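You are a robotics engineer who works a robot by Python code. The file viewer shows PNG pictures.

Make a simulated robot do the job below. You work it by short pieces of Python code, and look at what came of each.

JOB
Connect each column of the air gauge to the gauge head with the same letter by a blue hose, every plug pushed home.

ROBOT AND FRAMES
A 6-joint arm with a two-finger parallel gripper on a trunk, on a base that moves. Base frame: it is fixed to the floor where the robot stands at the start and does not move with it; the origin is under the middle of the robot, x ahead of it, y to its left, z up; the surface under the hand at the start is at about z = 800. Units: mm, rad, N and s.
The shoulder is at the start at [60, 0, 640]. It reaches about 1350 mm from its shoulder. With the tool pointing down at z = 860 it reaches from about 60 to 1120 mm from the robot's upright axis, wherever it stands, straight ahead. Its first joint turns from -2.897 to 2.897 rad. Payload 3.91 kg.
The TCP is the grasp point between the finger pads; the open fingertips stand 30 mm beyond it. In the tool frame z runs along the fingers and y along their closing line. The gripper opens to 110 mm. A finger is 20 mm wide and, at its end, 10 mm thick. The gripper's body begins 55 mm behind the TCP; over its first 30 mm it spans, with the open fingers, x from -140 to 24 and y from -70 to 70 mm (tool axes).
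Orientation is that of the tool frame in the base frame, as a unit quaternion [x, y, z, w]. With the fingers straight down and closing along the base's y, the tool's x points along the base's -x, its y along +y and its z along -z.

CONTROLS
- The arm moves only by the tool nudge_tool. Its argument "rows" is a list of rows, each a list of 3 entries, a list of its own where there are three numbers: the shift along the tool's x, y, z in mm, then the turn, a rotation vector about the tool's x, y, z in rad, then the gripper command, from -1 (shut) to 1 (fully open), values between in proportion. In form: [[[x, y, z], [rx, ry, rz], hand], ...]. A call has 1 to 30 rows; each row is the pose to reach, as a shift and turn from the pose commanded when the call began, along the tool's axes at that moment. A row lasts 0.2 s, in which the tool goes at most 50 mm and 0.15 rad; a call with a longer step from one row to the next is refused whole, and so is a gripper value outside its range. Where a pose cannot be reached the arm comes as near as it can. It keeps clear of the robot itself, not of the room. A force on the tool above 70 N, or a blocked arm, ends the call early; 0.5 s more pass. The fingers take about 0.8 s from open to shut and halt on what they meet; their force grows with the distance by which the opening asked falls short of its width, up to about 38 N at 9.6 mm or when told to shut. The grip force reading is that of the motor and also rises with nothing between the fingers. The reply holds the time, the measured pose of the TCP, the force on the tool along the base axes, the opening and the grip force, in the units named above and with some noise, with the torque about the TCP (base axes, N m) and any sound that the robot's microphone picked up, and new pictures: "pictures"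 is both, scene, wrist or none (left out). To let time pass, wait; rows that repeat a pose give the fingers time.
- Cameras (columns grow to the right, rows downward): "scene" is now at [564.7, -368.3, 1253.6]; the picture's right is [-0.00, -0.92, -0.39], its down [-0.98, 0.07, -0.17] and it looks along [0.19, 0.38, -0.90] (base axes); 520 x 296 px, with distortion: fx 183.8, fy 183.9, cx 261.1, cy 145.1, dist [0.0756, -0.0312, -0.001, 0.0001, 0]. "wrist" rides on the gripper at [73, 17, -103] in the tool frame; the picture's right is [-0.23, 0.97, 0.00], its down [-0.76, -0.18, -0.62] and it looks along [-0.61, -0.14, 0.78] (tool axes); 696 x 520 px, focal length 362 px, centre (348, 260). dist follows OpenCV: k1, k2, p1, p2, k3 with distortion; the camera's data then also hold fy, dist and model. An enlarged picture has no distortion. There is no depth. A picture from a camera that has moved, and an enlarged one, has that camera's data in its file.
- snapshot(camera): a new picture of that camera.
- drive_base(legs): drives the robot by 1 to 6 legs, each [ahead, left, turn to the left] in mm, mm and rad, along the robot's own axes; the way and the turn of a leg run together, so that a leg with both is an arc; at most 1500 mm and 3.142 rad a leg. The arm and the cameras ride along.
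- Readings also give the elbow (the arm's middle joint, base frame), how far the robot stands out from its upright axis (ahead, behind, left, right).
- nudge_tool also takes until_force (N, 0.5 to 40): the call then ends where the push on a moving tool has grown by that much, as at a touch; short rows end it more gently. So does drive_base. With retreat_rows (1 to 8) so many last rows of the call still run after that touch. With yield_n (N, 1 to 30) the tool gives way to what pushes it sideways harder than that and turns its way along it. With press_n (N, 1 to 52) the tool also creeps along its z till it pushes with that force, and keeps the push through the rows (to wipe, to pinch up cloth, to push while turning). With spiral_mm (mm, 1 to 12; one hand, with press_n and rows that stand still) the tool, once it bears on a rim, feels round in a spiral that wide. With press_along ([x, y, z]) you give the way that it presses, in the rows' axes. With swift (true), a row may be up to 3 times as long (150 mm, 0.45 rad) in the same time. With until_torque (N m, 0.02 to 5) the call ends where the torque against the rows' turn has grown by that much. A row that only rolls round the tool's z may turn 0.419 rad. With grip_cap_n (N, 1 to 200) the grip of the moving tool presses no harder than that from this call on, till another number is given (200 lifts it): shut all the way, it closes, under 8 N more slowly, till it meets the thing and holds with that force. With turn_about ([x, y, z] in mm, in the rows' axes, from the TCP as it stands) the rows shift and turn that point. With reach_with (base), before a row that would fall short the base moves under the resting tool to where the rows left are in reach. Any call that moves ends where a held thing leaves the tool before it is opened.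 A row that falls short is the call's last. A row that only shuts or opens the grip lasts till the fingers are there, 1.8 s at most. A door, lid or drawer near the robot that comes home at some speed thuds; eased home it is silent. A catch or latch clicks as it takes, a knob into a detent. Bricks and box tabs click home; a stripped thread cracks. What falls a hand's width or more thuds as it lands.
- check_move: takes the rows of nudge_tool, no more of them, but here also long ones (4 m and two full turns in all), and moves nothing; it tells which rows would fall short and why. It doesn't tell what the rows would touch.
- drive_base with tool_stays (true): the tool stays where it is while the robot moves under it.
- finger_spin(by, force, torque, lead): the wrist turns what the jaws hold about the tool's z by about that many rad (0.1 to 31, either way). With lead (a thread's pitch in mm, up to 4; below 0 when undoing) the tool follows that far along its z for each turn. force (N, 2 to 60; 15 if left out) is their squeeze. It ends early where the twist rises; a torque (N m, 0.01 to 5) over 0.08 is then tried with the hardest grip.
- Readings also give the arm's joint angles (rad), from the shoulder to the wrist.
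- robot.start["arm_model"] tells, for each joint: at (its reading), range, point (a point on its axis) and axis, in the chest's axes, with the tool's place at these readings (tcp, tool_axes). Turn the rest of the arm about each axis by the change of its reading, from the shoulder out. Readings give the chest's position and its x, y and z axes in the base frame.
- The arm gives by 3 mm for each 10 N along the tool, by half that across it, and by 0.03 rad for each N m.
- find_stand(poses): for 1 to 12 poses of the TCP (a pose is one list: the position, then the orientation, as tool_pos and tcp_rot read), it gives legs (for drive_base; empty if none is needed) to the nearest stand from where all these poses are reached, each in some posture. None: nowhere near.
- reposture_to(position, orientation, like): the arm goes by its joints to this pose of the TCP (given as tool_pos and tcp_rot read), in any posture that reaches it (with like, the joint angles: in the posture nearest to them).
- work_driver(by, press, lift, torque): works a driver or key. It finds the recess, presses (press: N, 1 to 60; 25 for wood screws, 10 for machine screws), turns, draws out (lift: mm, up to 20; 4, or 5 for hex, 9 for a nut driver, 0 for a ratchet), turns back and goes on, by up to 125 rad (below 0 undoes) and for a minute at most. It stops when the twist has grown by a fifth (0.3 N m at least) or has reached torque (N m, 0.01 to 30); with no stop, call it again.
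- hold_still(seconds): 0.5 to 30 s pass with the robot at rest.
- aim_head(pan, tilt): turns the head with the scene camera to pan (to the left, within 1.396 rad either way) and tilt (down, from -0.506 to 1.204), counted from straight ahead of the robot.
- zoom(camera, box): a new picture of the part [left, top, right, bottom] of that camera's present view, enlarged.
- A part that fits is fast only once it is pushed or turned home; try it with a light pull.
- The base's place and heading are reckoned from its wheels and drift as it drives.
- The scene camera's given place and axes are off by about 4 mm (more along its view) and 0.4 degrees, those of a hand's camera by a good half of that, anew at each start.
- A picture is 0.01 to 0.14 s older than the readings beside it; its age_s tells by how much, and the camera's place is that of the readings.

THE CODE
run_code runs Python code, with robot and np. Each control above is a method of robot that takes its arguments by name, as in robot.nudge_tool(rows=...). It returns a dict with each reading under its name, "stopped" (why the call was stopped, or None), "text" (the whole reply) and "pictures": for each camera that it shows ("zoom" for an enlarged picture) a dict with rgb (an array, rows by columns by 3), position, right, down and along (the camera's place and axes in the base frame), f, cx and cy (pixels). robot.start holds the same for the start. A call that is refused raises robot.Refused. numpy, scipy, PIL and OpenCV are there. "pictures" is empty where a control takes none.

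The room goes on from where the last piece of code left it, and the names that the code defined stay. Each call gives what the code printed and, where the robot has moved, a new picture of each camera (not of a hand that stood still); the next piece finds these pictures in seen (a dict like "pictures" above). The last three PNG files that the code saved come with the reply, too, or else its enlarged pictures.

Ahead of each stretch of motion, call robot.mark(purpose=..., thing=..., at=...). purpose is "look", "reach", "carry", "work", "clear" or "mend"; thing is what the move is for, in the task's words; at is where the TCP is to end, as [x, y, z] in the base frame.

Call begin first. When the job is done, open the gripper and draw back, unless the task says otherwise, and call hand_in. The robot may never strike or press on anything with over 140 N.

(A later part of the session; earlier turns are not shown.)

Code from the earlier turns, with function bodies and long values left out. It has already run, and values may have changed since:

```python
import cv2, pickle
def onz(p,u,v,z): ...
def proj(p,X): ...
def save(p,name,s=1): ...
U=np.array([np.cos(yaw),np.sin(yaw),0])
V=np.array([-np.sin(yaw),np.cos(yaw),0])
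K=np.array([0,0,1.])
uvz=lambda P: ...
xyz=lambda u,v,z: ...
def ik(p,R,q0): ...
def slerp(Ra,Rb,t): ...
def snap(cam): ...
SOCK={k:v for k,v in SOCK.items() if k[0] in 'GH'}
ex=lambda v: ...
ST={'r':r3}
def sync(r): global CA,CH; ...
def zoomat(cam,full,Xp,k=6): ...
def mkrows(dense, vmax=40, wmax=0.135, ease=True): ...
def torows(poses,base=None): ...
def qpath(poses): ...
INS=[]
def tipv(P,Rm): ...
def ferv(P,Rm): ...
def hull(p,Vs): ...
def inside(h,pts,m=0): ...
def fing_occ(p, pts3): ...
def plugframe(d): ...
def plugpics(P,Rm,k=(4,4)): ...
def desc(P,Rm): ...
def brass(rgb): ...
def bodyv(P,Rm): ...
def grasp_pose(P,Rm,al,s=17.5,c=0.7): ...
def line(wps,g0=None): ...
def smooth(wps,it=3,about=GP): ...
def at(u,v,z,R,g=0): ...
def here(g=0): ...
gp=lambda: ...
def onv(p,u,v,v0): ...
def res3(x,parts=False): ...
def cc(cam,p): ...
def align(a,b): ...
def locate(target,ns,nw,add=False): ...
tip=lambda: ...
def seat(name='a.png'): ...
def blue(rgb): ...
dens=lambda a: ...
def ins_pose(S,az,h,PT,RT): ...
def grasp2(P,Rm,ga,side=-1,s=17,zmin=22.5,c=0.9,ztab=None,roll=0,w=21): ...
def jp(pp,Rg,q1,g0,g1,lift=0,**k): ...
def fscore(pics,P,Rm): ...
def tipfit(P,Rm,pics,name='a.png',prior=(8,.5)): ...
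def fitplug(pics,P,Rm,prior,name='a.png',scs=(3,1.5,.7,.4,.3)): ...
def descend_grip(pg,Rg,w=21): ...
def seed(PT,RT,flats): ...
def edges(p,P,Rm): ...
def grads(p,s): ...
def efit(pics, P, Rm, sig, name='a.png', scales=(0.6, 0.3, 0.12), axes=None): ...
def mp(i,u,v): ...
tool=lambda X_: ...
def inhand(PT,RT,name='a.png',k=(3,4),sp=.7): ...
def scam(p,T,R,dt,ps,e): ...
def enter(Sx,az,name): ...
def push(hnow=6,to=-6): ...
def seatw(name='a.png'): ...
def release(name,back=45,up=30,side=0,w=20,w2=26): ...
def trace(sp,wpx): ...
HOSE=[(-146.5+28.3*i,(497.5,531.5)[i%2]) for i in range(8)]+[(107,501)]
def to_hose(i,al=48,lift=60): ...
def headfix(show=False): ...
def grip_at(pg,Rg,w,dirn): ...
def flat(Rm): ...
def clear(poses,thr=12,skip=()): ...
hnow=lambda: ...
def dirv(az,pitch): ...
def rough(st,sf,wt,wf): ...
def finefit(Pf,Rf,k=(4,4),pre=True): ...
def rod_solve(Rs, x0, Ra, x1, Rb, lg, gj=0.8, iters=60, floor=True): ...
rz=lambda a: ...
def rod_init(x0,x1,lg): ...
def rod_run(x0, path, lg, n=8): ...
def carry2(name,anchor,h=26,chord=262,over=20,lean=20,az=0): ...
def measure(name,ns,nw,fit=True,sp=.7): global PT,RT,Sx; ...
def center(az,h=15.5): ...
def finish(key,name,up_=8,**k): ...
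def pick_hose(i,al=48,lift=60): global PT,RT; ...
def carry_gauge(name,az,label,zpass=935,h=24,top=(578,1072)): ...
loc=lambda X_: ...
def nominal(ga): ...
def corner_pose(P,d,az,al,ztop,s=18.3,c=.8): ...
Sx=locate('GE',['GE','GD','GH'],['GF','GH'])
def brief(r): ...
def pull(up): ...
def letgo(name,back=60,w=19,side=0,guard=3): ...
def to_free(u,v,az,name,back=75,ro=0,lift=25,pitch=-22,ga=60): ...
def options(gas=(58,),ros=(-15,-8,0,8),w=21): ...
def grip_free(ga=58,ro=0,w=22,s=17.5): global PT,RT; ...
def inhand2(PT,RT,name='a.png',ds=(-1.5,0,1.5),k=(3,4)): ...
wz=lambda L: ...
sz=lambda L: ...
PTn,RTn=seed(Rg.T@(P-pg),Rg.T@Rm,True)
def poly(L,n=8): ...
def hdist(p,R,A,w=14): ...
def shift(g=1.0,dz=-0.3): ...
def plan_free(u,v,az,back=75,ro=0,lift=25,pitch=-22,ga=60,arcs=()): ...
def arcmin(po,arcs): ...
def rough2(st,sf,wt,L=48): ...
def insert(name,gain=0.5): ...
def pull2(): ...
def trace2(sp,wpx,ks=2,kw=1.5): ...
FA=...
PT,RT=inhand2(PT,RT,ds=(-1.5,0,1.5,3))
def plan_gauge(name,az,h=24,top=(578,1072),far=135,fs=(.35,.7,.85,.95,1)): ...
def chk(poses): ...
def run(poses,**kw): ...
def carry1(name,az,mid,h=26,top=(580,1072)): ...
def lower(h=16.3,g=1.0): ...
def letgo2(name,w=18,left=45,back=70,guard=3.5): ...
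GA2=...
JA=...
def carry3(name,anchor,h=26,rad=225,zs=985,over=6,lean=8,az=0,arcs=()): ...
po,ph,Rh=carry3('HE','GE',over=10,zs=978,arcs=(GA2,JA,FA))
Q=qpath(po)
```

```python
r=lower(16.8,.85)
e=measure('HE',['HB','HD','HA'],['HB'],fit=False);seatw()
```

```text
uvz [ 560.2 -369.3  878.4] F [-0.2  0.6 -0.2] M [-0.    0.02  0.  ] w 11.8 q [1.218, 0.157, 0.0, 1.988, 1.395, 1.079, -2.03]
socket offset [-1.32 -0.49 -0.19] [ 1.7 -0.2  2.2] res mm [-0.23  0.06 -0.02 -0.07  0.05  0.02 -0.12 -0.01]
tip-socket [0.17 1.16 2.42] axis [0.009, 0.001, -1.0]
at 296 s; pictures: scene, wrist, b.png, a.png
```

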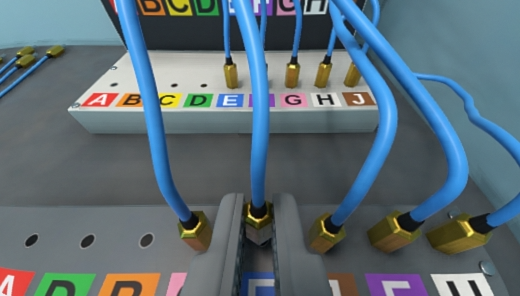

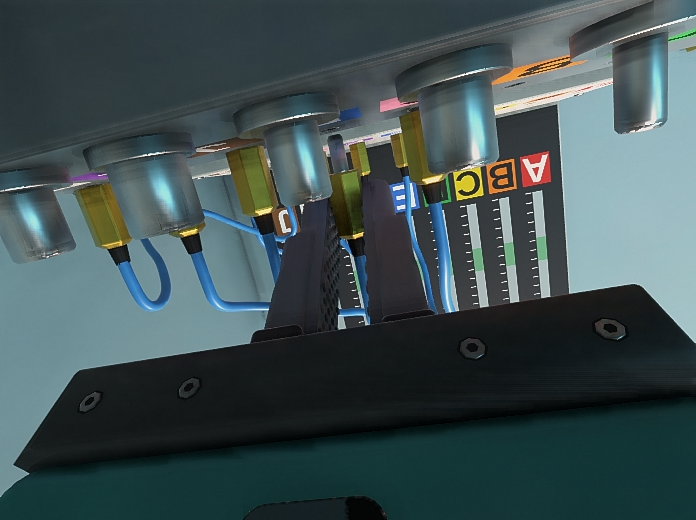

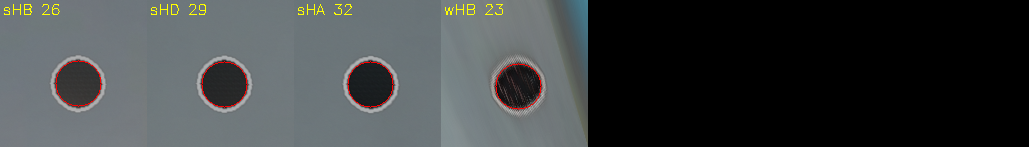

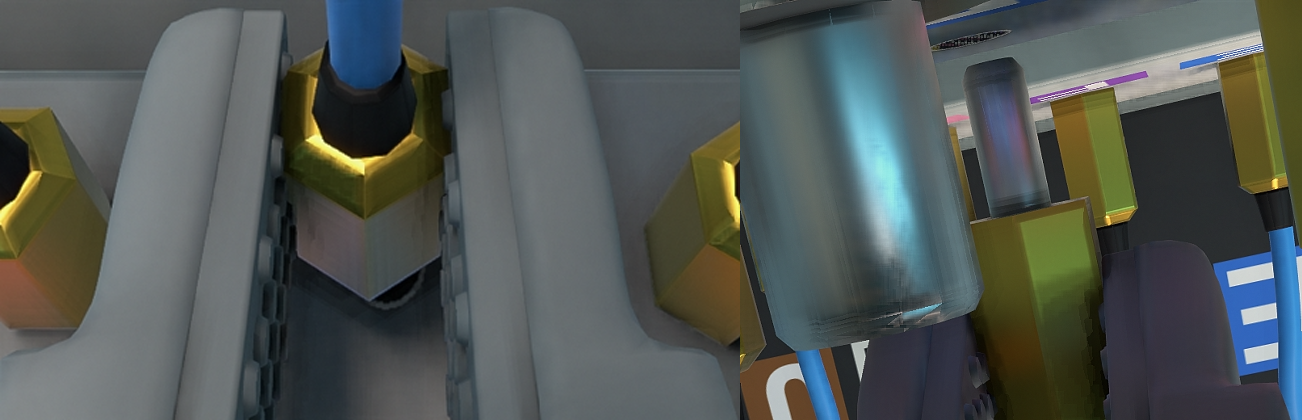

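```python
ok=insert('plug of blue hose E into gauge head E',gain=0.85);print(ok)
if ok: r,m=pull2()
```

```text
uvz [ 560.1 -371.3  868.8] F [ 1.2 -0.9  3.4] M [-0.07 -0.07 -0.02] w 11.8 q [1.22, 0.166, 0.0, 1.997, 1.407, 1.077, -2.054]
h 6.9
uvz [ 561.1 -370.4  862. ] F [ 0.1 -3.5 18.9] M [-0.09 -0.33 -0.1 ] w 11.8 q [1.22, 0.175, 0.0, 2.007, 1.426, 1.073, -2.082]
   >> heard: snap
moved [ 0.99  0.85 -6.8 ]
h 0.2
True
uvz [ 562.1 -371.   864.3] F [-2.4 -0.8 -9.9] M [-0.04  0.27  0.  ] w 11.8 q [1.218, 0.168, 0.0, 1.998, 1.395, 1.068, -2.051]
rose 2.3
at 300 s; pictures: scene, wrist, a.png
```

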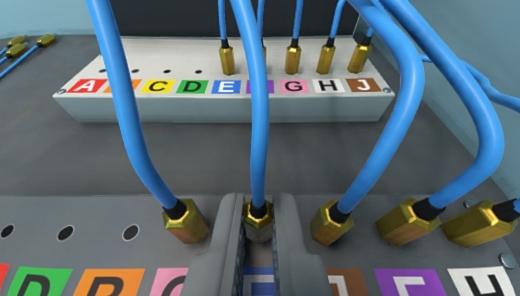

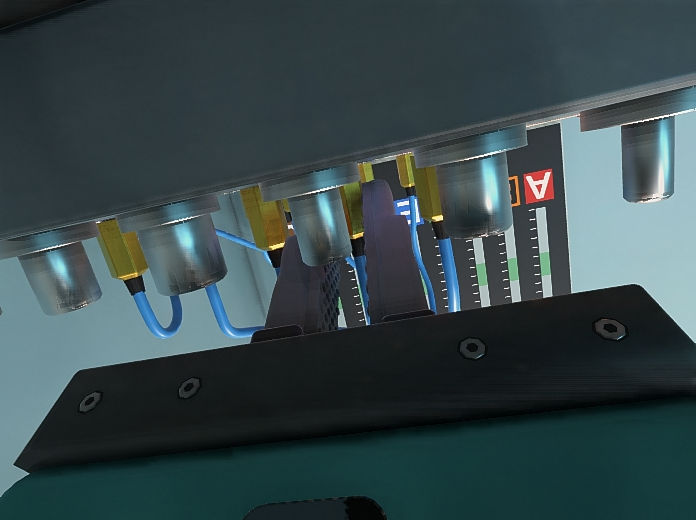

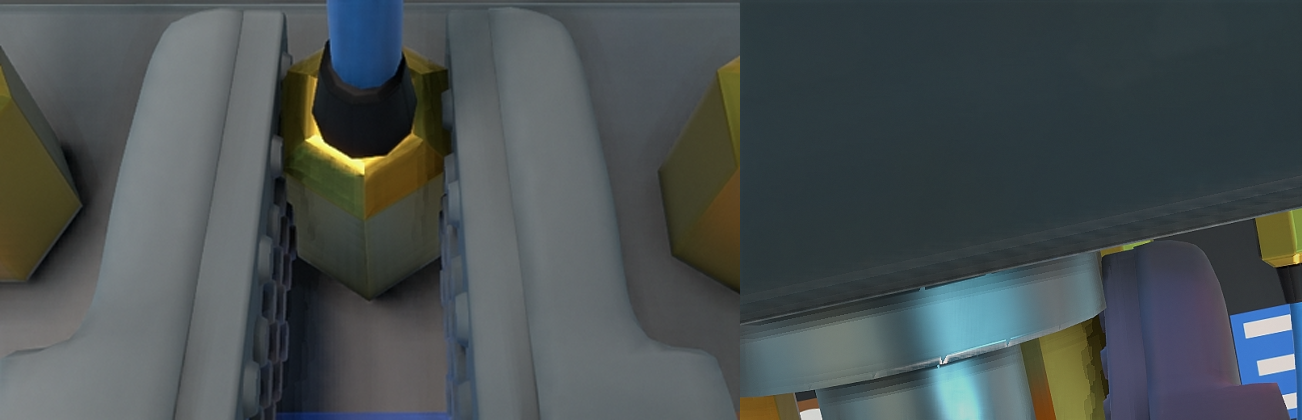

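```python
INS.append('HE')
r=release('plug of blue hose E in gauge head E',back=45,up=65,side=40,w=17.5,w2=23)
```

```text
uvz [ 496.2 -330.5  957.3] F [ 0.4  0.4 -0.5] M [-0.03 -0.01  0.01] w 21.6 q [1.302, 0.012, 0.0, 2.004, 1.295, 1.176, -1.904]
at 303 s; pictures: scene, wrist
```

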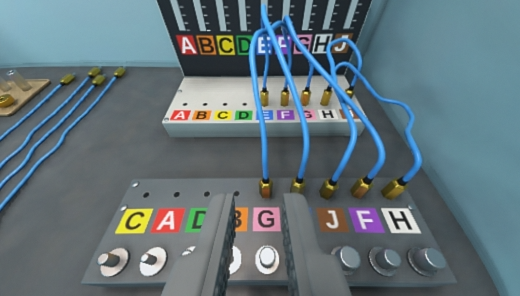

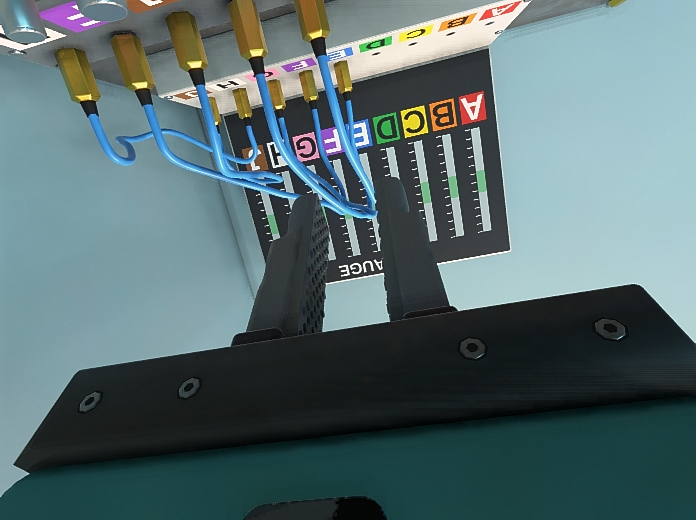

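```python
def testq(poses):
    t=robot.check_move(rows=torows(poses))['text'];return 'ok' if 'every row' in t else t[18:75]
def emu(du,dv,al=48,iis=(5,6,7,8)):
    out=[]
    for i in iis:
        v,u=HOSE[i];Rm=plugframe(-U if i<8 else -U+0.06*V);P=xyz(u-du,v-dv,806.5);pg,Rg=grasp_pose(P,Rm,al)
        q1,c=ik(pg+K*40,Rg,np.array([.5,.2,0,1.9,-.3,1.8,2.7]))
        po=jp(pg+K*40,Rg,q1,23,23,50,wmax=.2);po=po[::-1][::int(np.ceil(len(po)/27))][::-1]+[(pg+K*20,Rg,23),(pg,Rg,23)]
        out.append((i,testq(po),q1[[4,5,6]].round(2).tolist()))
    return out
for du,dv in ((0,0),(0,80),(0,140),(40,80),(40,120),(0,200)):
    print(du,dv);[print('   ',o) for o in emu(du,dv)]
    print('   j7',[ (n,az,ik(*ins_pose(SOCK[n]-du*U-dv*V,az,24,PTn,RTn),np.array([1.0,.3,0,1.6,.5,.5,2.5]))[0][[5,6]].round(2).tolist()) for n,az in (('GD',-35),('GB',-35),('GA',-35))])
```

```text
0 0
    (5, "row 25, 26 (row 25: the arm would meet the robot's body; ", [-0.29, 1.86, 2.79])
    (6, "row 24, 25, 26 (row 24: the arm would meet the robot's bo", [-0.27, 1.86, 2.82])
    (7, "row 24, 25, 26, 27 (row 24: the arm would meet the robot'", [-0.23, 1.88, 2.87])
    (8, 'row 24, 25, 26, 27, 28 (row 24: the arm would meet the ro', [-0.13, 1.89, 2.99])
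   j7 [('GD', -35, [0.44, 2.83]), ('GB', -35, [0.41, 3.01]), ('GA', -35, [0.41, 3.12])]
0 80
    (5, 'ok', [-0.38, 1.84, 2.69])
    (6, 'ok', [-0.37, 1.83, 2.71])
    (7, "row 25 (row 25: the arm would meet the robot's body; shor", [-0.32, 1.85, 2.76])
    (8, "row 24, 25, 26, 27 (row 24: the arm would meet the robot'", [-0.24, 1.87, 2.86])
   j7 [('GD', -35, [0.48, 2.67]), ('GB', -35, [0.44, 2.8]), ('GA', -35, [0.43, 2.88])]
0 140
    (5, 'ok', [-0.43, 1.82, 2.62])
    (6, 'ok', [-0.43, 1.81, 2.63])
    (7, 'ok', [-0.38, 1.84, 2.68])
    (8, "row 25, 26 (row 25: the arm would meet the robot's body; ", [-0.31, 1.85, 2.78])
   j7 [('GD', -35, [0.52, 2.59]), ('GB', -35, [0.48, 2.69]), ('GA', -35, [0.46, 2.75])]
40 80
    (5, 'ok', [-0.4, 1.82, 2.67])
    (6, 'ok', [-0.39, 1.81, 2.68])
    (7, 'ok', [-0.34, 1.84, 2.74])
    (8, "row 24, 25, 26 (row 24: the arm would meet the robot's bo", [-0.26, 1.86, 2.84])
   j7 [('GD', -35, [0.49, 2.58]), ('GB', -35, [0.45, 2.7]), ('GA', -35, [0.43, 2.78])]
40 120
    (5, 'ok', [-0.44, 1.8, 2.62])
    (6, 'ok', [-0.43, 1.79, 2.63])
    (7, 'ok', [-0.38, 1.82, 2.69])
    (8, "row 25 (row 25: the arm would meet the robot's body; shor", [-0.31, 1.84, 2.78])
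   j7 [('GD', -35, [0.51, 2.53]), ('GB', -35, [0.47, 2.63]), ('GA', -35, [0.45, 2.69])]
0 200
    (5, 'ok', [-0.48, 1.81, 2.55])
    (6, 'ok', [-0.48, 1.79, 2.56])
    (7, 'ok', [-0.44, 1.82, 2.61])
    (8, 'ok', [-0.37, 1.84, 2.7])
   j7 [('GD', -35, [0.57, 2.54]), ('GB', -35, [0.52, 2.6]), ('GA', -35, [0.49, 2.65])]
at 303 s; pictures: scene, wrist
```

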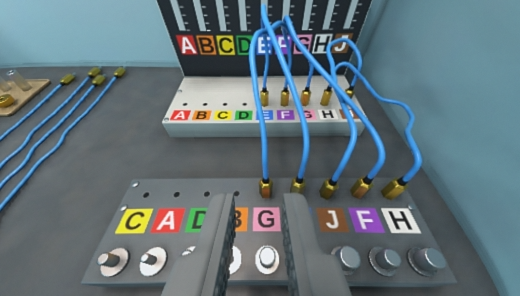

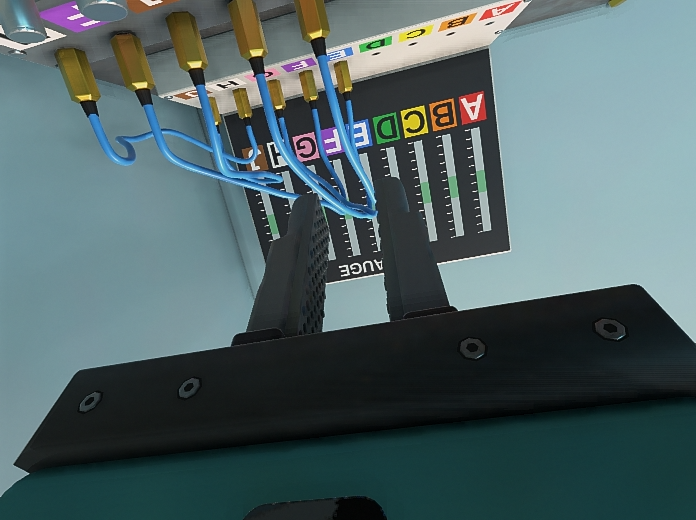

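```python
robot.mark(purpose='look',thing='floor to the left of the base',at=ST['T'].round().tolist())
r=robot.aim_head(pan=1.3,tilt=0.471);p=r['pictures']['scene'];print(r['stopped'],r['head pan, tilt'],uvz(np.array(p['position'])).round(),uvz(np.array(p['along'])).round(2))
im=cv2.resize(p['rgb'],None,fx=2.5,fy=2.5,interpolation=cv2.INTER_CUBIC)
def pp_(X):
    d=X-np.array(p['position']);z=d@p['along'];return (int((p['cx']+p['f']*(d@p['right'])/z)*2.5),int((p['cy']+p['f']*(d@p['down'])/z)*2.5)) if z>50 else None
for dv,col in ((0,(255,255,0)),(200,(255,0,0))):
    for a in np.radians(np.arange(0,360,6)):
        c=pp_(xyz(100.5+305*np.cos(a),220+dv+305*np.sin(a),0))
        if c: cv2.circle(im,c,2,col,-1)
save(im,'a.png')
```

```text
None [1.3, 0.471] [ 426. -242. 1058.] [ 0.04  0.86 -0.51]
at 305 s; pictures: scene, wrist, a.png
```

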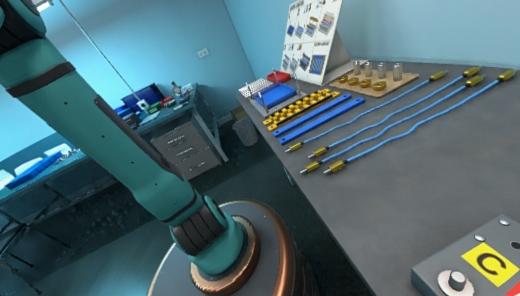

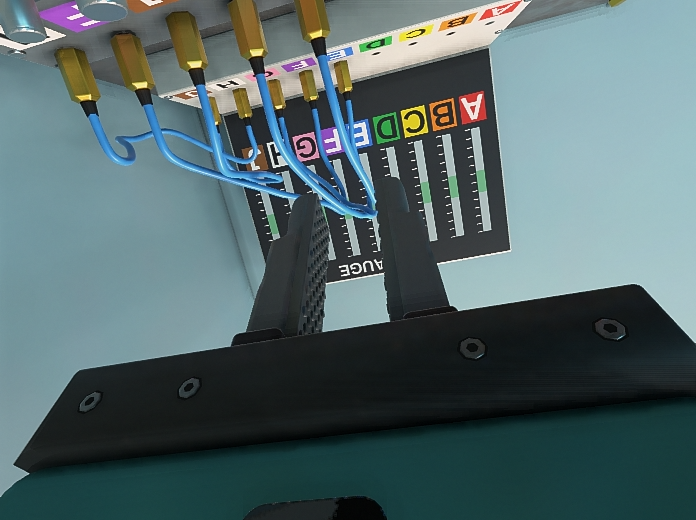

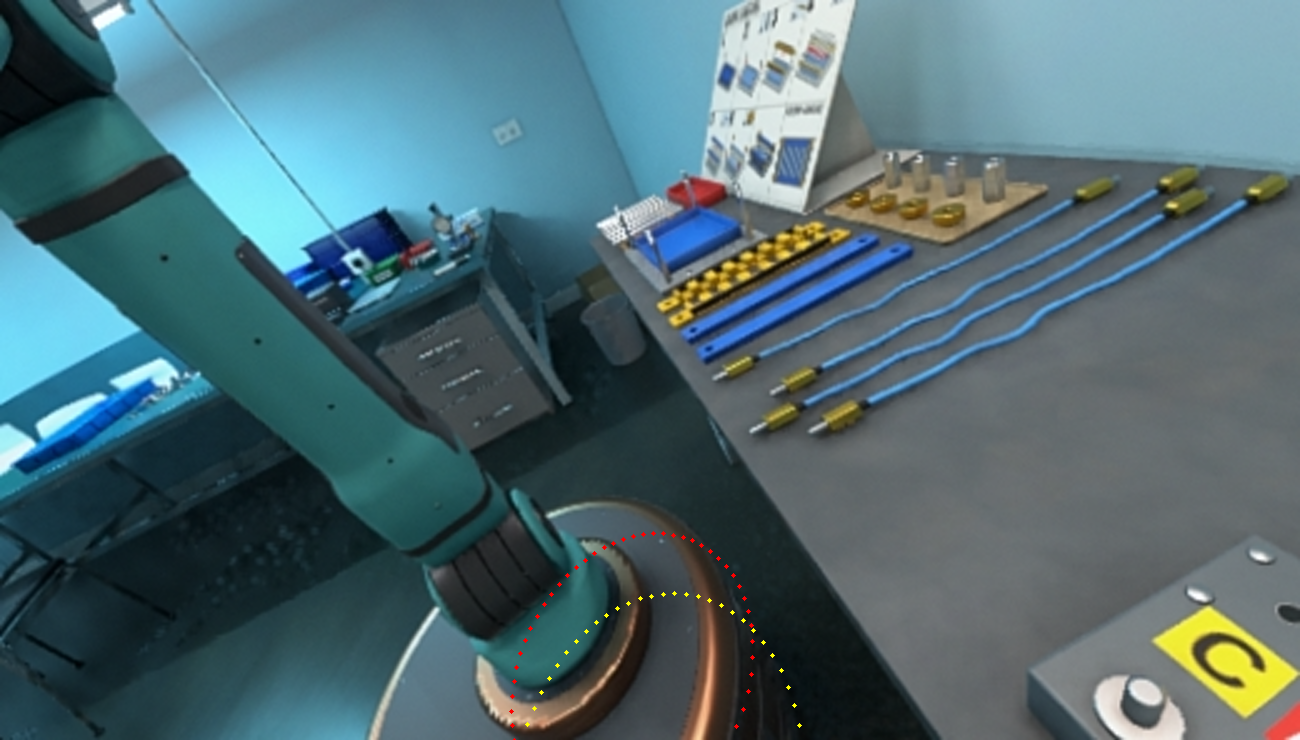

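```python
r=robot.aim_head(pan=0,tilt=0.471);print(r['head pan, tilt'])
robot.mark(purpose='reach',thing='front plug of blue hose 6',at=(ST['T']+200*V).round().tolist())
r=robot.drive_base(legs=[[0,200,0]]);sync(r);brief(r);print(r['robot x, y, heading'],r['chest position'])
headfix(True)
```

```text
[0.0, 0.471]
uvz [ 498.8 -129.1  956.1] F [-0.   0.3 -0.7] M [ 0.01 -0.01  0.02] w 21.6 q [1.302, 0.014, 0.0, 2.002, 1.295, 1.176, -1.904]
[162.9, 399.2, -0.152] [220.8, 391.3, 639.0]
dt [0.012, -0.0018] 3.3 0.6 0.9
at 308 s; pictures: scene, wrist, 1219_zoom.png
```

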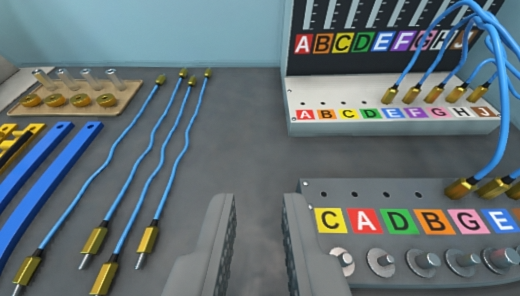

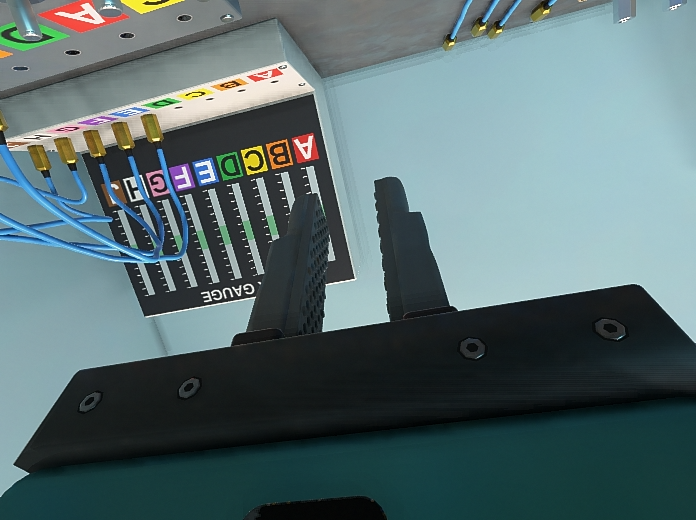

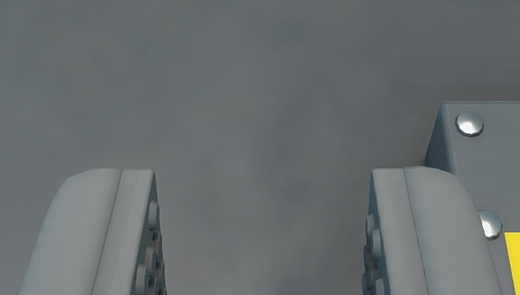

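```python
S1=locate('HC',['HC','HA','HD','HB','GA','GB','GC','GD'],['HC','HA','HD','HB','GA','GB','GC','GD'])
S2=locate('GA',['GA','GB','GC','GD'],['GA','GB','GC','GD'])
S3=locate('HC',['HC','HA','HD','HB'],['HC','HA','HD','HB'])
S1=locate('GA',['HC','HA','HD','HB','GA','GB','GC','GD'],['HC','HA','HD','HB','GA','GB','GC','GD'])
```

```text
socket offset [ 2.94 -0.39 -0.26] [-2.8 -3.7  1.9] res mm [ 0.9   0.08  0.57 -0.02  0.29  0.03  0.11 -0.09  0.54  2.41  0.27  2.36 -0.17  2.34 -0.48  2.32  0.16 -0.01  0.6  -0.08  1.2  -0.19  1.81 -0.3  -0.48  0.2
 -0.15  0.18  0.08  0.15  0.37  0.15]
socket offset [ 8.91 -1.76 -1.22] [ -8.7   0.4 -15. ] res mm [ 1.13 -0.02  0.47  0.06 -0.26  0.14 -0.75  0.24 -0.85  0.08 -0.11  0.05  0.43  0.03  0.91  0.08]
socket offset [ 3.02 -0.52 -0.31] [-2.8  0.3  0. ] res mm [ 1.    0.03  0.69 -0.02  0.46  0.1   0.36  0.05  0.05 -0.    0.45 -0.08  0.99 -0.19  1.5  -0.29]
socket offset [ 2.94 -0.08  0.41] [-2.9 -3.7  1.9] res mm [ 0.9   0.08  0.57 -0.02  0.29  0.03  0.11 -0.09  0.54  2.41  0.27  2.36 -0.17  2.34 -0.48  2.32  0.16 -0.01  0.59 -0.08  1.2  -0.19  1.81 -0.3  -0.48  0.2
 -0.15  0.18  0.08  0.15  0.37  0.15]
at 308 s; pictures: b.png
```

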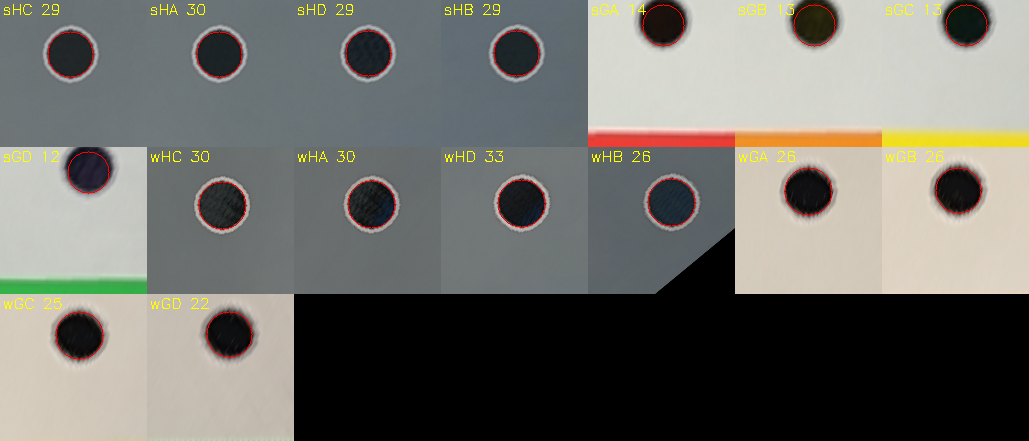

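```python
dS=3*U-0.4*V
for k in SOCK: SOCK[k]=SOCK[k]+dS
HOSE=[(v-.4,u+3) for v,u in HOSE]
GA2=GA2+[3,0,0];FA=FA+[3,0,0];JA=JA+[3,0,0]
EA=poly([(751,-336,870),(752,-333,910),(745,-325,950),(715,-325,985),(670,-335,980),(625,-355,945),(595,-368,905),(587,-370,870)])
ok=pick_hose(5,lift=40);print(ok,PT,RT[:,2])
```

```text
clearance: {}
32 rows in reach
uvz [569.3  -5.1 867.9] F [-0.2  0.2  0.1] M [-0.01 -0.02  0.04] w 22.7 q [0.646, 0.241, 0.0, 1.778, -0.482, 1.81, 2.545]
dt [0.0014, 0.0012] 2.6 0.7 0.78
plug front [533.54  -4.2  806.52] az -179.9 pitch 0.9 roll -1.9
plug front [533.67  -4.16 806.44] az -179.9 pitch 0.9 roll 1.1
[2.87 2.96]
uvz [565.7  -5.4 829.5] F [0.6 1.4 2.2] M [0.   0.   0.01] w 13.2 q [0.649, 0.265, 0.0, 1.824, -0.476, 1.749, 2.573]
   >> mean force: [0.08, 0.15, 0.71]
True [-5.92  0.   39.61] [-0.67  0.    0.74]
at 318 s; pictures: scene, wrist, a.png
```

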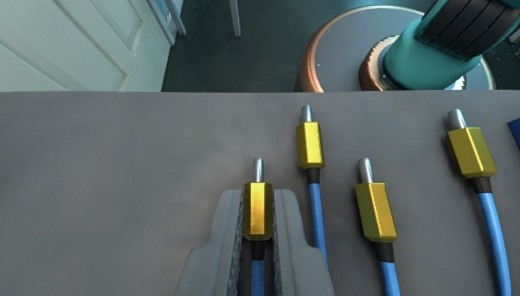

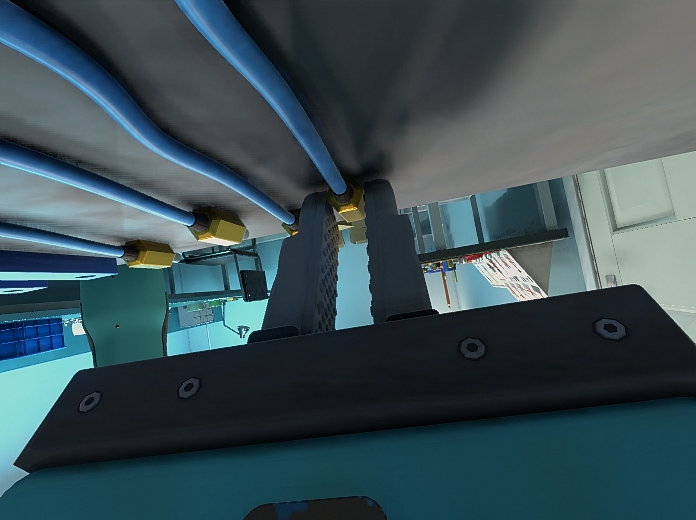

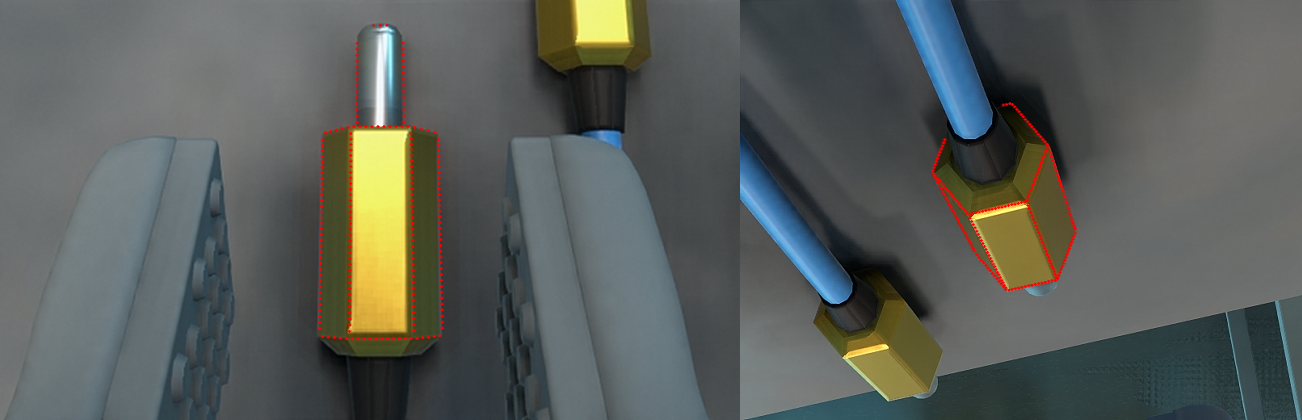

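```python
def plan_gauge(name,az,h=24,top=(581,1072),far=135,fs=(.35,.7,.85,.95,1)):
    u,v,_=uvz(SOCK[name]);v0=gp()[1]-25
    mid=[(618,v0+(v-v0)*.3,1040),(u-48,v+far,965),(u-6,v+far*.72,910),(u,v+far*.4,887),(u,v+12,882)]
    return carry1(name,az,[m+(f,) for m,f in zip(mid,fs)],h,top)
headfix();PT,RT=inhand2(PT,RT,ds=(-3,-1.5,0,1.5))
po,ph,Rh=plan_gauge('GD',-35)
Q=qpath(po);print(Q.min(0).round(2),Q.max(0).round(2));arcmin(po+[(ph-24*K,Rh,14)],(GA2,EA))
if Q[:,6].max()<2.95:
    robot.mark(purpose='carry',thing='plug of blue hose to column D of the air gauge',at=(ph-K*24).round().tolist())
    r=run(po)
```

```text
in hand [-5.3   0.04 38.85] gamma 42.2 side -0.2 roll 0.3 [2.85 3.4 ]
clearance: {'fing-gbase': (3.3, 30)}
31 rows in reach
[ 0.65 -0.14  0.    1.55 -0.46  0.56  1.95] [1.04 0.35 0.   1.81 0.68 1.75 2.56]
{'body': (15, 30, [672.0, -329.0, 969.0]), 'rear': (18, 30, [650.0, -322.0, 964.0]), 'wcam': (20, 31, [693.0, -335.0, 975.0])}
{'body': (25, 30, [676.0, -334.0, 981.0]), 'rear': (28, 30, [683.0, -332.0, 981.0]), 'wcam': (4, 31, [715.0, -325.0, 985.0]), 'fing': (17, 30, [751.0, -336.0, 876.0])}
uvz [ 731.  -288.5  891.8] F [ 0.2  0.4 -0.6] M [-0.05  0.02  0.01] w 13.2 q [0.937, 0.342, 0.0, 1.56, 0.408, 0.565, 2.532]
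at 325 s; pictures: scene, wrist, a.png
```

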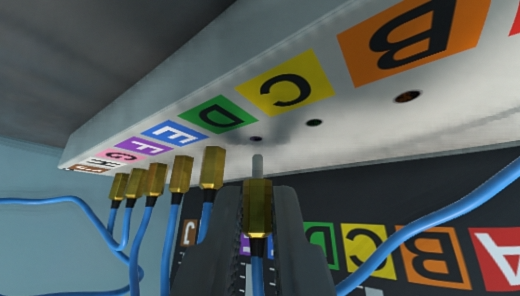

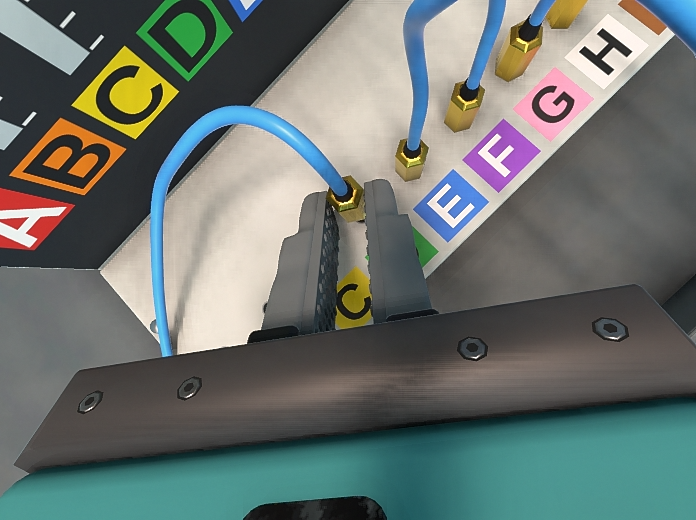

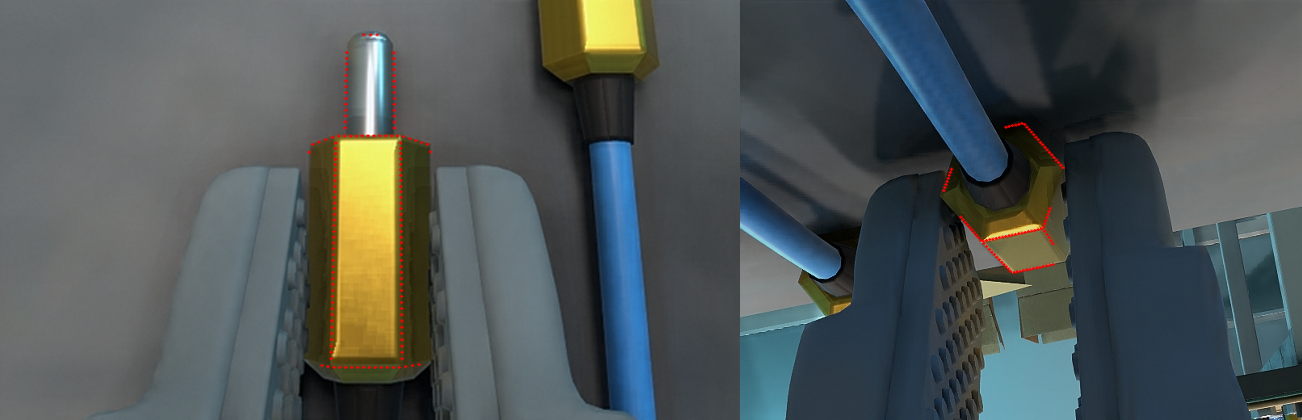

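```python
e=measure('GD',['GD','GC','GB'],[],sp=1.2)
if np.linalg.norm(e[:2])<6 and 6<e[2]<15:
    r=lower(16.5,.85);e=measure('GD',['GC','GB','GD'],[],fit=False);seatw('c.png')
```

```text
socket offset [-3.27  0.25 -0.19] [-0.9  0.1  0.7] res mm [-0.02 -0.03  0.03 -0.01 -0.01  0.04]
in hand [-5.38  0.02 38.83] gamma 42.9 side 0.0 roll 1.8 [2.81 3.73]
tip-socket [0.87 0.8  9.76] axis [-0.019, -0.003, -1.0]
uvz [ 732.2 -290.8  884.5] F [ 0.2 -0.1 -0.3] M [0.03 0.03 0.02] w 13.2 q [0.939, 0.347, 0.0, 1.566, 0.419, 0.555, 2.52]
socket offset [-1.53 -0.44 -0.29] [-0.5  0.1  0.3] res mm [ 0.   -0.03  0.    0.03 -0.   -0.  ]
tip-socket [ 0.43 -0.77  2.56] axis [-0.018, -0.002, -1.0]
at 326 s; pictures: scene, wrist, a.png, b.png, c.png
```

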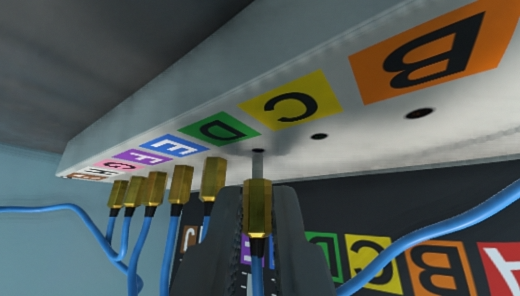

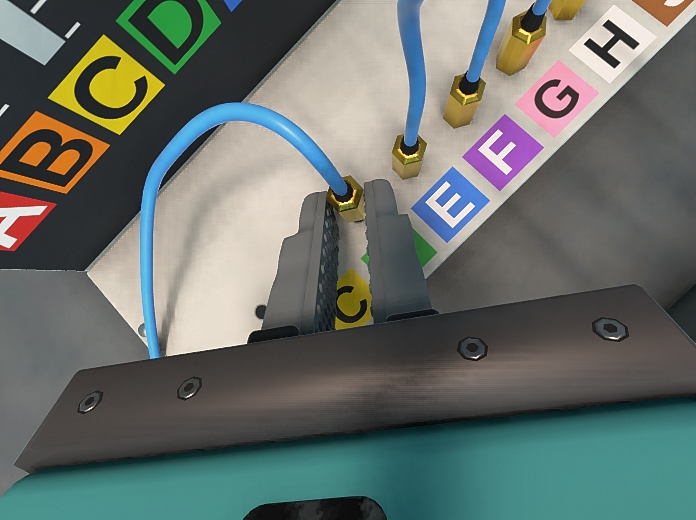

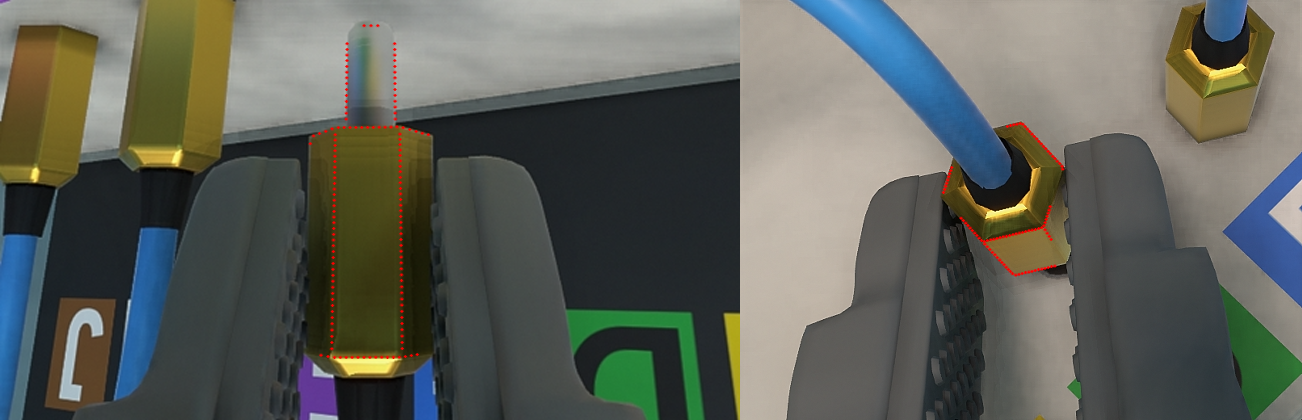

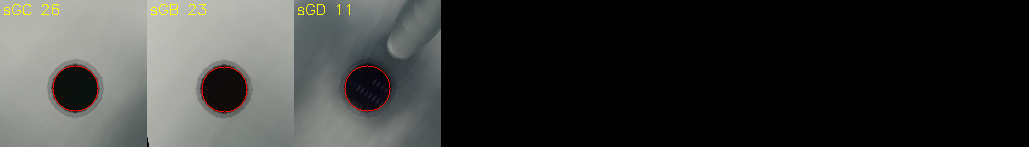

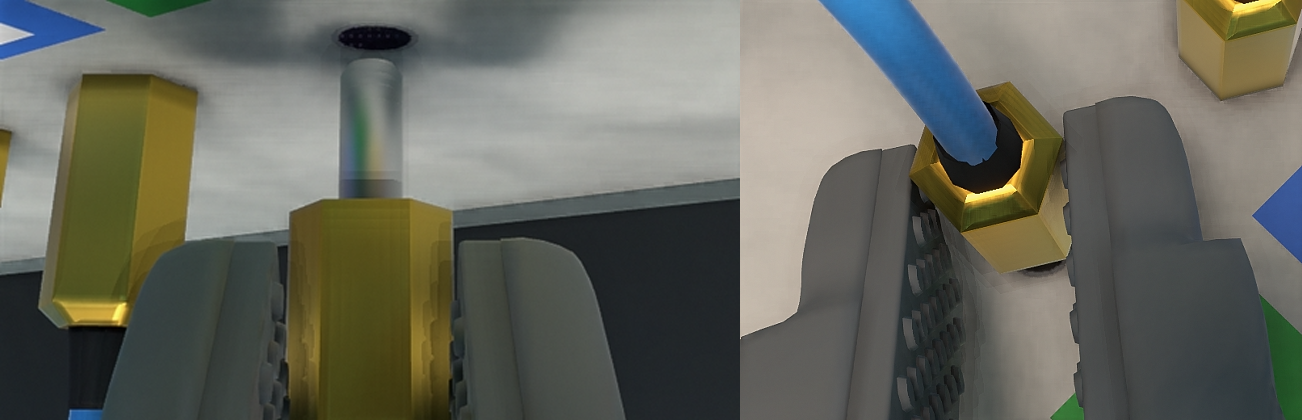

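```python
def wcheck(pts,name='a.png'):
    full=snap('wrist');ims=[]
    for X in pts:
        z=zoomat('wrist',full,X,6);c=cc('wrist',z);im=np.ascontiguousarray(z['rgb'].copy())
        for a in np.radians(np.arange(0,360,12)):
            u,v=proj(c,X+3.4*(np.cos(a)*U+np.sin(a)*V));cv2.circle(im,(int(round(u)),int(round(v))),1,(255,0,0),-1)
        ims.append(im)
    save(np.hstack(ims),name)
wcheck([Sx,Sx+SOCK['GC']-SOCK['GD']])
```

```text
at 326 s; pictures: a.png
```

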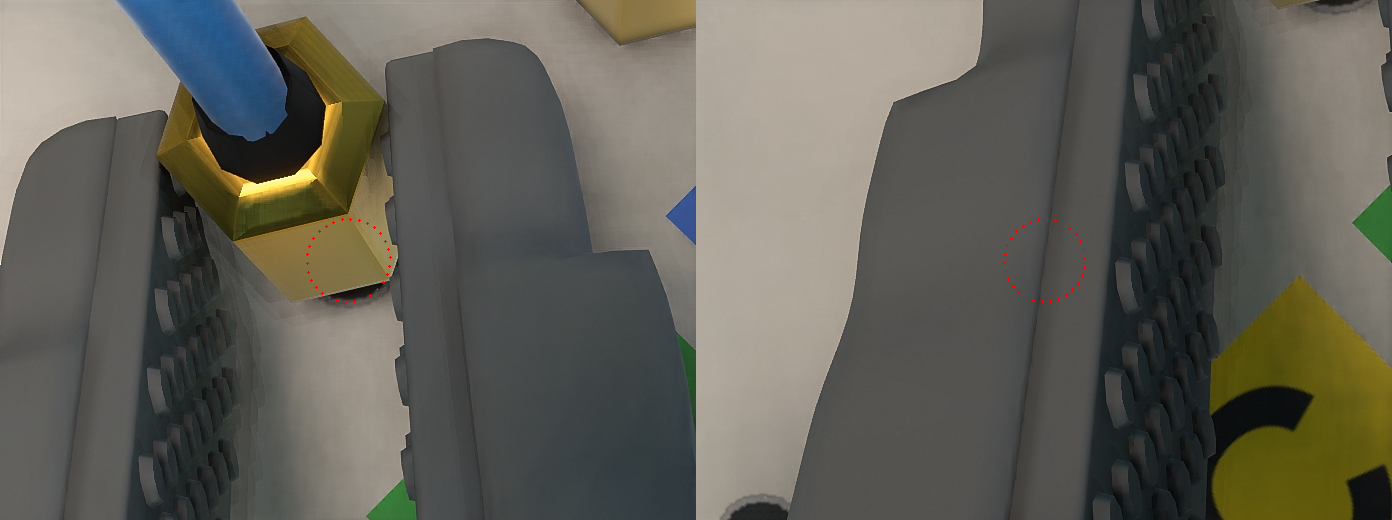

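```python
ok=insert('plug of blue hose into column D of the air gauge',gain=0.7);print(ok)
if ok: r,m=pull2()
```

```text
uvz [ 730.7 -288.7  874.8] F [ 1.  -3.3  2.7] M [-0.17 -0.1  -0.07] w 13.2 q [0.937, 0.347, 0.0, 1.587, 0.431, 0.527, 2.505]
h 7.0
uvz [ 730.3 -289.1  867.9] F [-0.5  0.8 12.5] M [-0.08 -0.19  0.02] w 13.2 q [0.939, 0.354, 0.0, 1.593, 0.454, 0.517, 2.485]
   >> heard: snap
moved [-0.35 -0.35 -6.9 ]
h 0.2
True
uvz [ 730.9 -289.4  868.3] F [-2.1  0.1 -7. ] M [ 0.1   0.25 -0.04] w 13.2 q [0.937, 0.354, 0.0, 1.587, 0.426, 0.534, 2.512]
rose 0.4
at 329 s; pictures: scene, wrist, a.png
```

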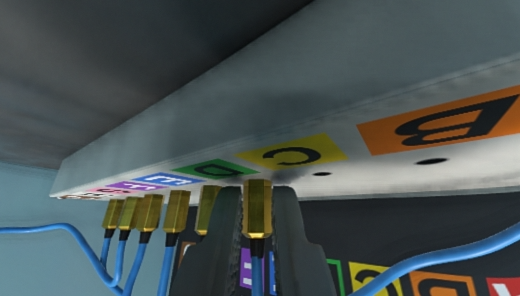

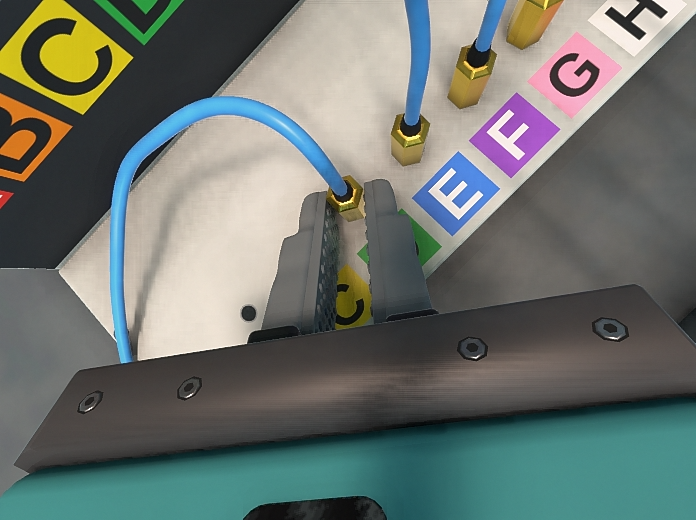

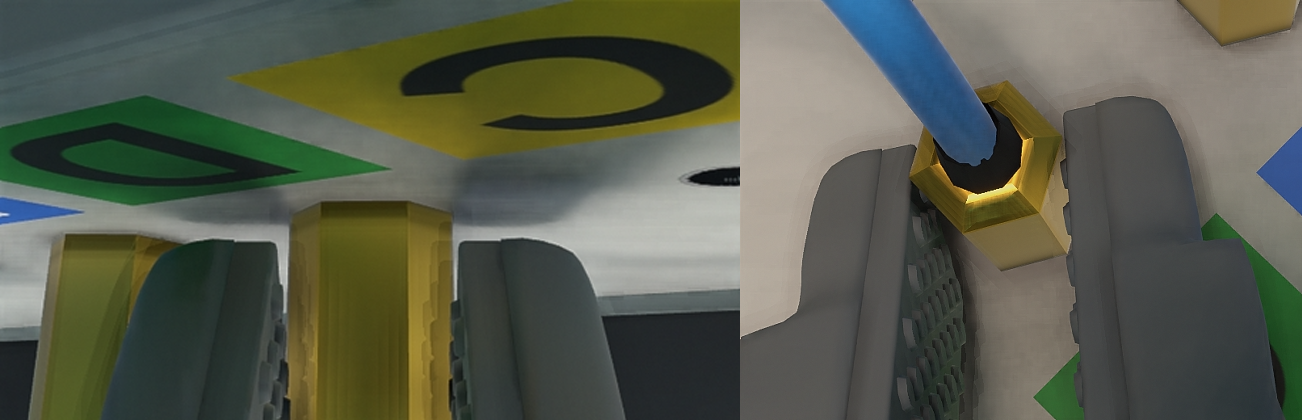

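```python
for k in SOCK: SOCK[k]=SOCK[k]-1.8*U
INS.append('GD')
r=letgo2('plug of blue hose in column D',left=30,back=65)
headfix();Sf=cc('scene',snap('scene'));Wf=cc('wrist',snap('wrist'))
```

```text
clearance: {'fing-gbase': (4.8, 0), 'fing-plugGD': (1.5, 0)}
24 rows in reach
uvz [ 733.  -289.   870.1] F [-0.1  0.2  0.6] M [-0.01 -0.01  0.02] w 18.3 q [0.937, 0.353, 0.0, 1.585, 0.428, 0.532, 2.513]
uvz [ 690.3 -224.1  945.3] F [-0.1 -0.   0.4] M [-0.02  0.02 -0.03] w 18.3 q [0.929, 0.197, 0.0, 1.66, 0.37, 0.606, 2.583]
at 335 s; pictures: scene, wrist, 1348_zoom.png
```

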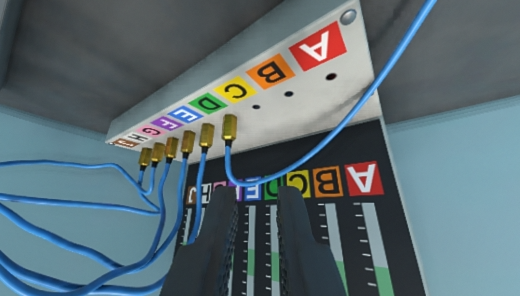

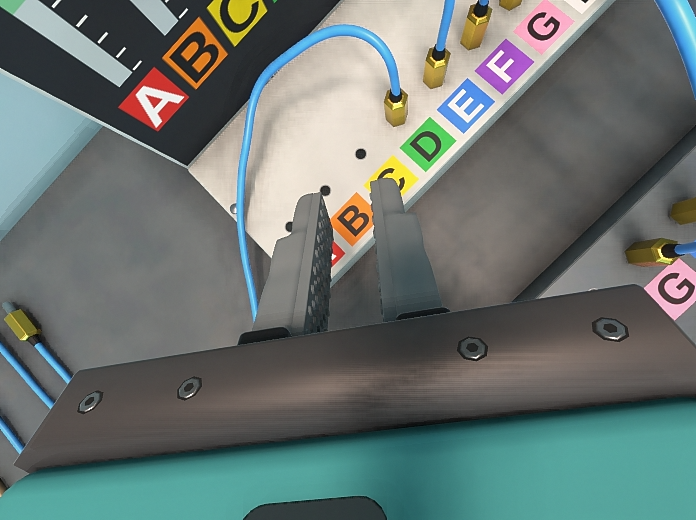

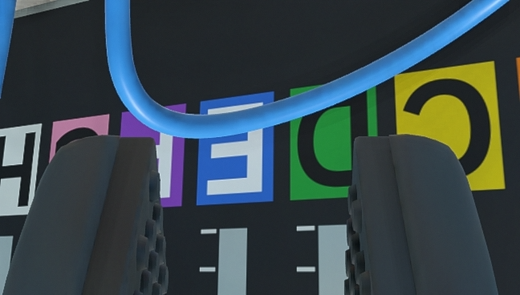

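```python
tr=trace([(228,145),(230,175),(250,184),(290,168),(335,132),(378,82),(410,37),(432,2)],[(396,90),(388,55),(355,32),(310,38),(268,72),(248,130),(241,210),(247,270),(255,315)])
print(tr);P_=np.array(tr)[:,:3];L=np.linalg.norm(np.diff(P_,axis=0),axis=1).sum();print(L)
print([uvz(onz(Wf,255,315,z)).round() for z in (820,830,840)])
```

```text
[[751.0, -305.0, 864.0, 0.0], [755.0, -304.0, 894.0, 0.1], [775.0, -295.0, 900.0, 0.0], [803.0, -264.0, 883.0, 0.1], [790.0, -212.0, 860.0, 0.1], [764.0, -175.0, 842.0, 0.0], [747.0, -156.0, 831.0, 0.0], [736.0, -145.0, 824.0, 0.1]]
249.9441802396605
[array([ 726., -136.,  820.]), array([ 724., -140.,  830.]), array([ 722., -144.,  840.])]
at 335 s; pictures: none, as the robot has not moved
```

```python
DA=poly(P_.tolist())
po,Pf,Rf,pg=plan_free(655,-70,137,pitch=-15,ga=60,arcs=(GA2,EA,DA))
robot.mark(purpose='reach',thing='free plug of blue hose D',at=pg.round().tolist())
r=run(po);headfix(True)
```

```text
clearance: {}
25 rows in reach
{}
{}
{}
uvz [686.5 -97.1 906.8] F [-0.4 -0.2 -0.1] M [ 0.    0.   -0.01] w 21.8 q [0.773, 0.34, 0.0, 1.449, 0.0, 1.609, -0.026]
dt [-0.004, -0.0042] 4.9 0.7 0.73
at 341 s; pictures: scene, wrist, 1357_zoom.png
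```

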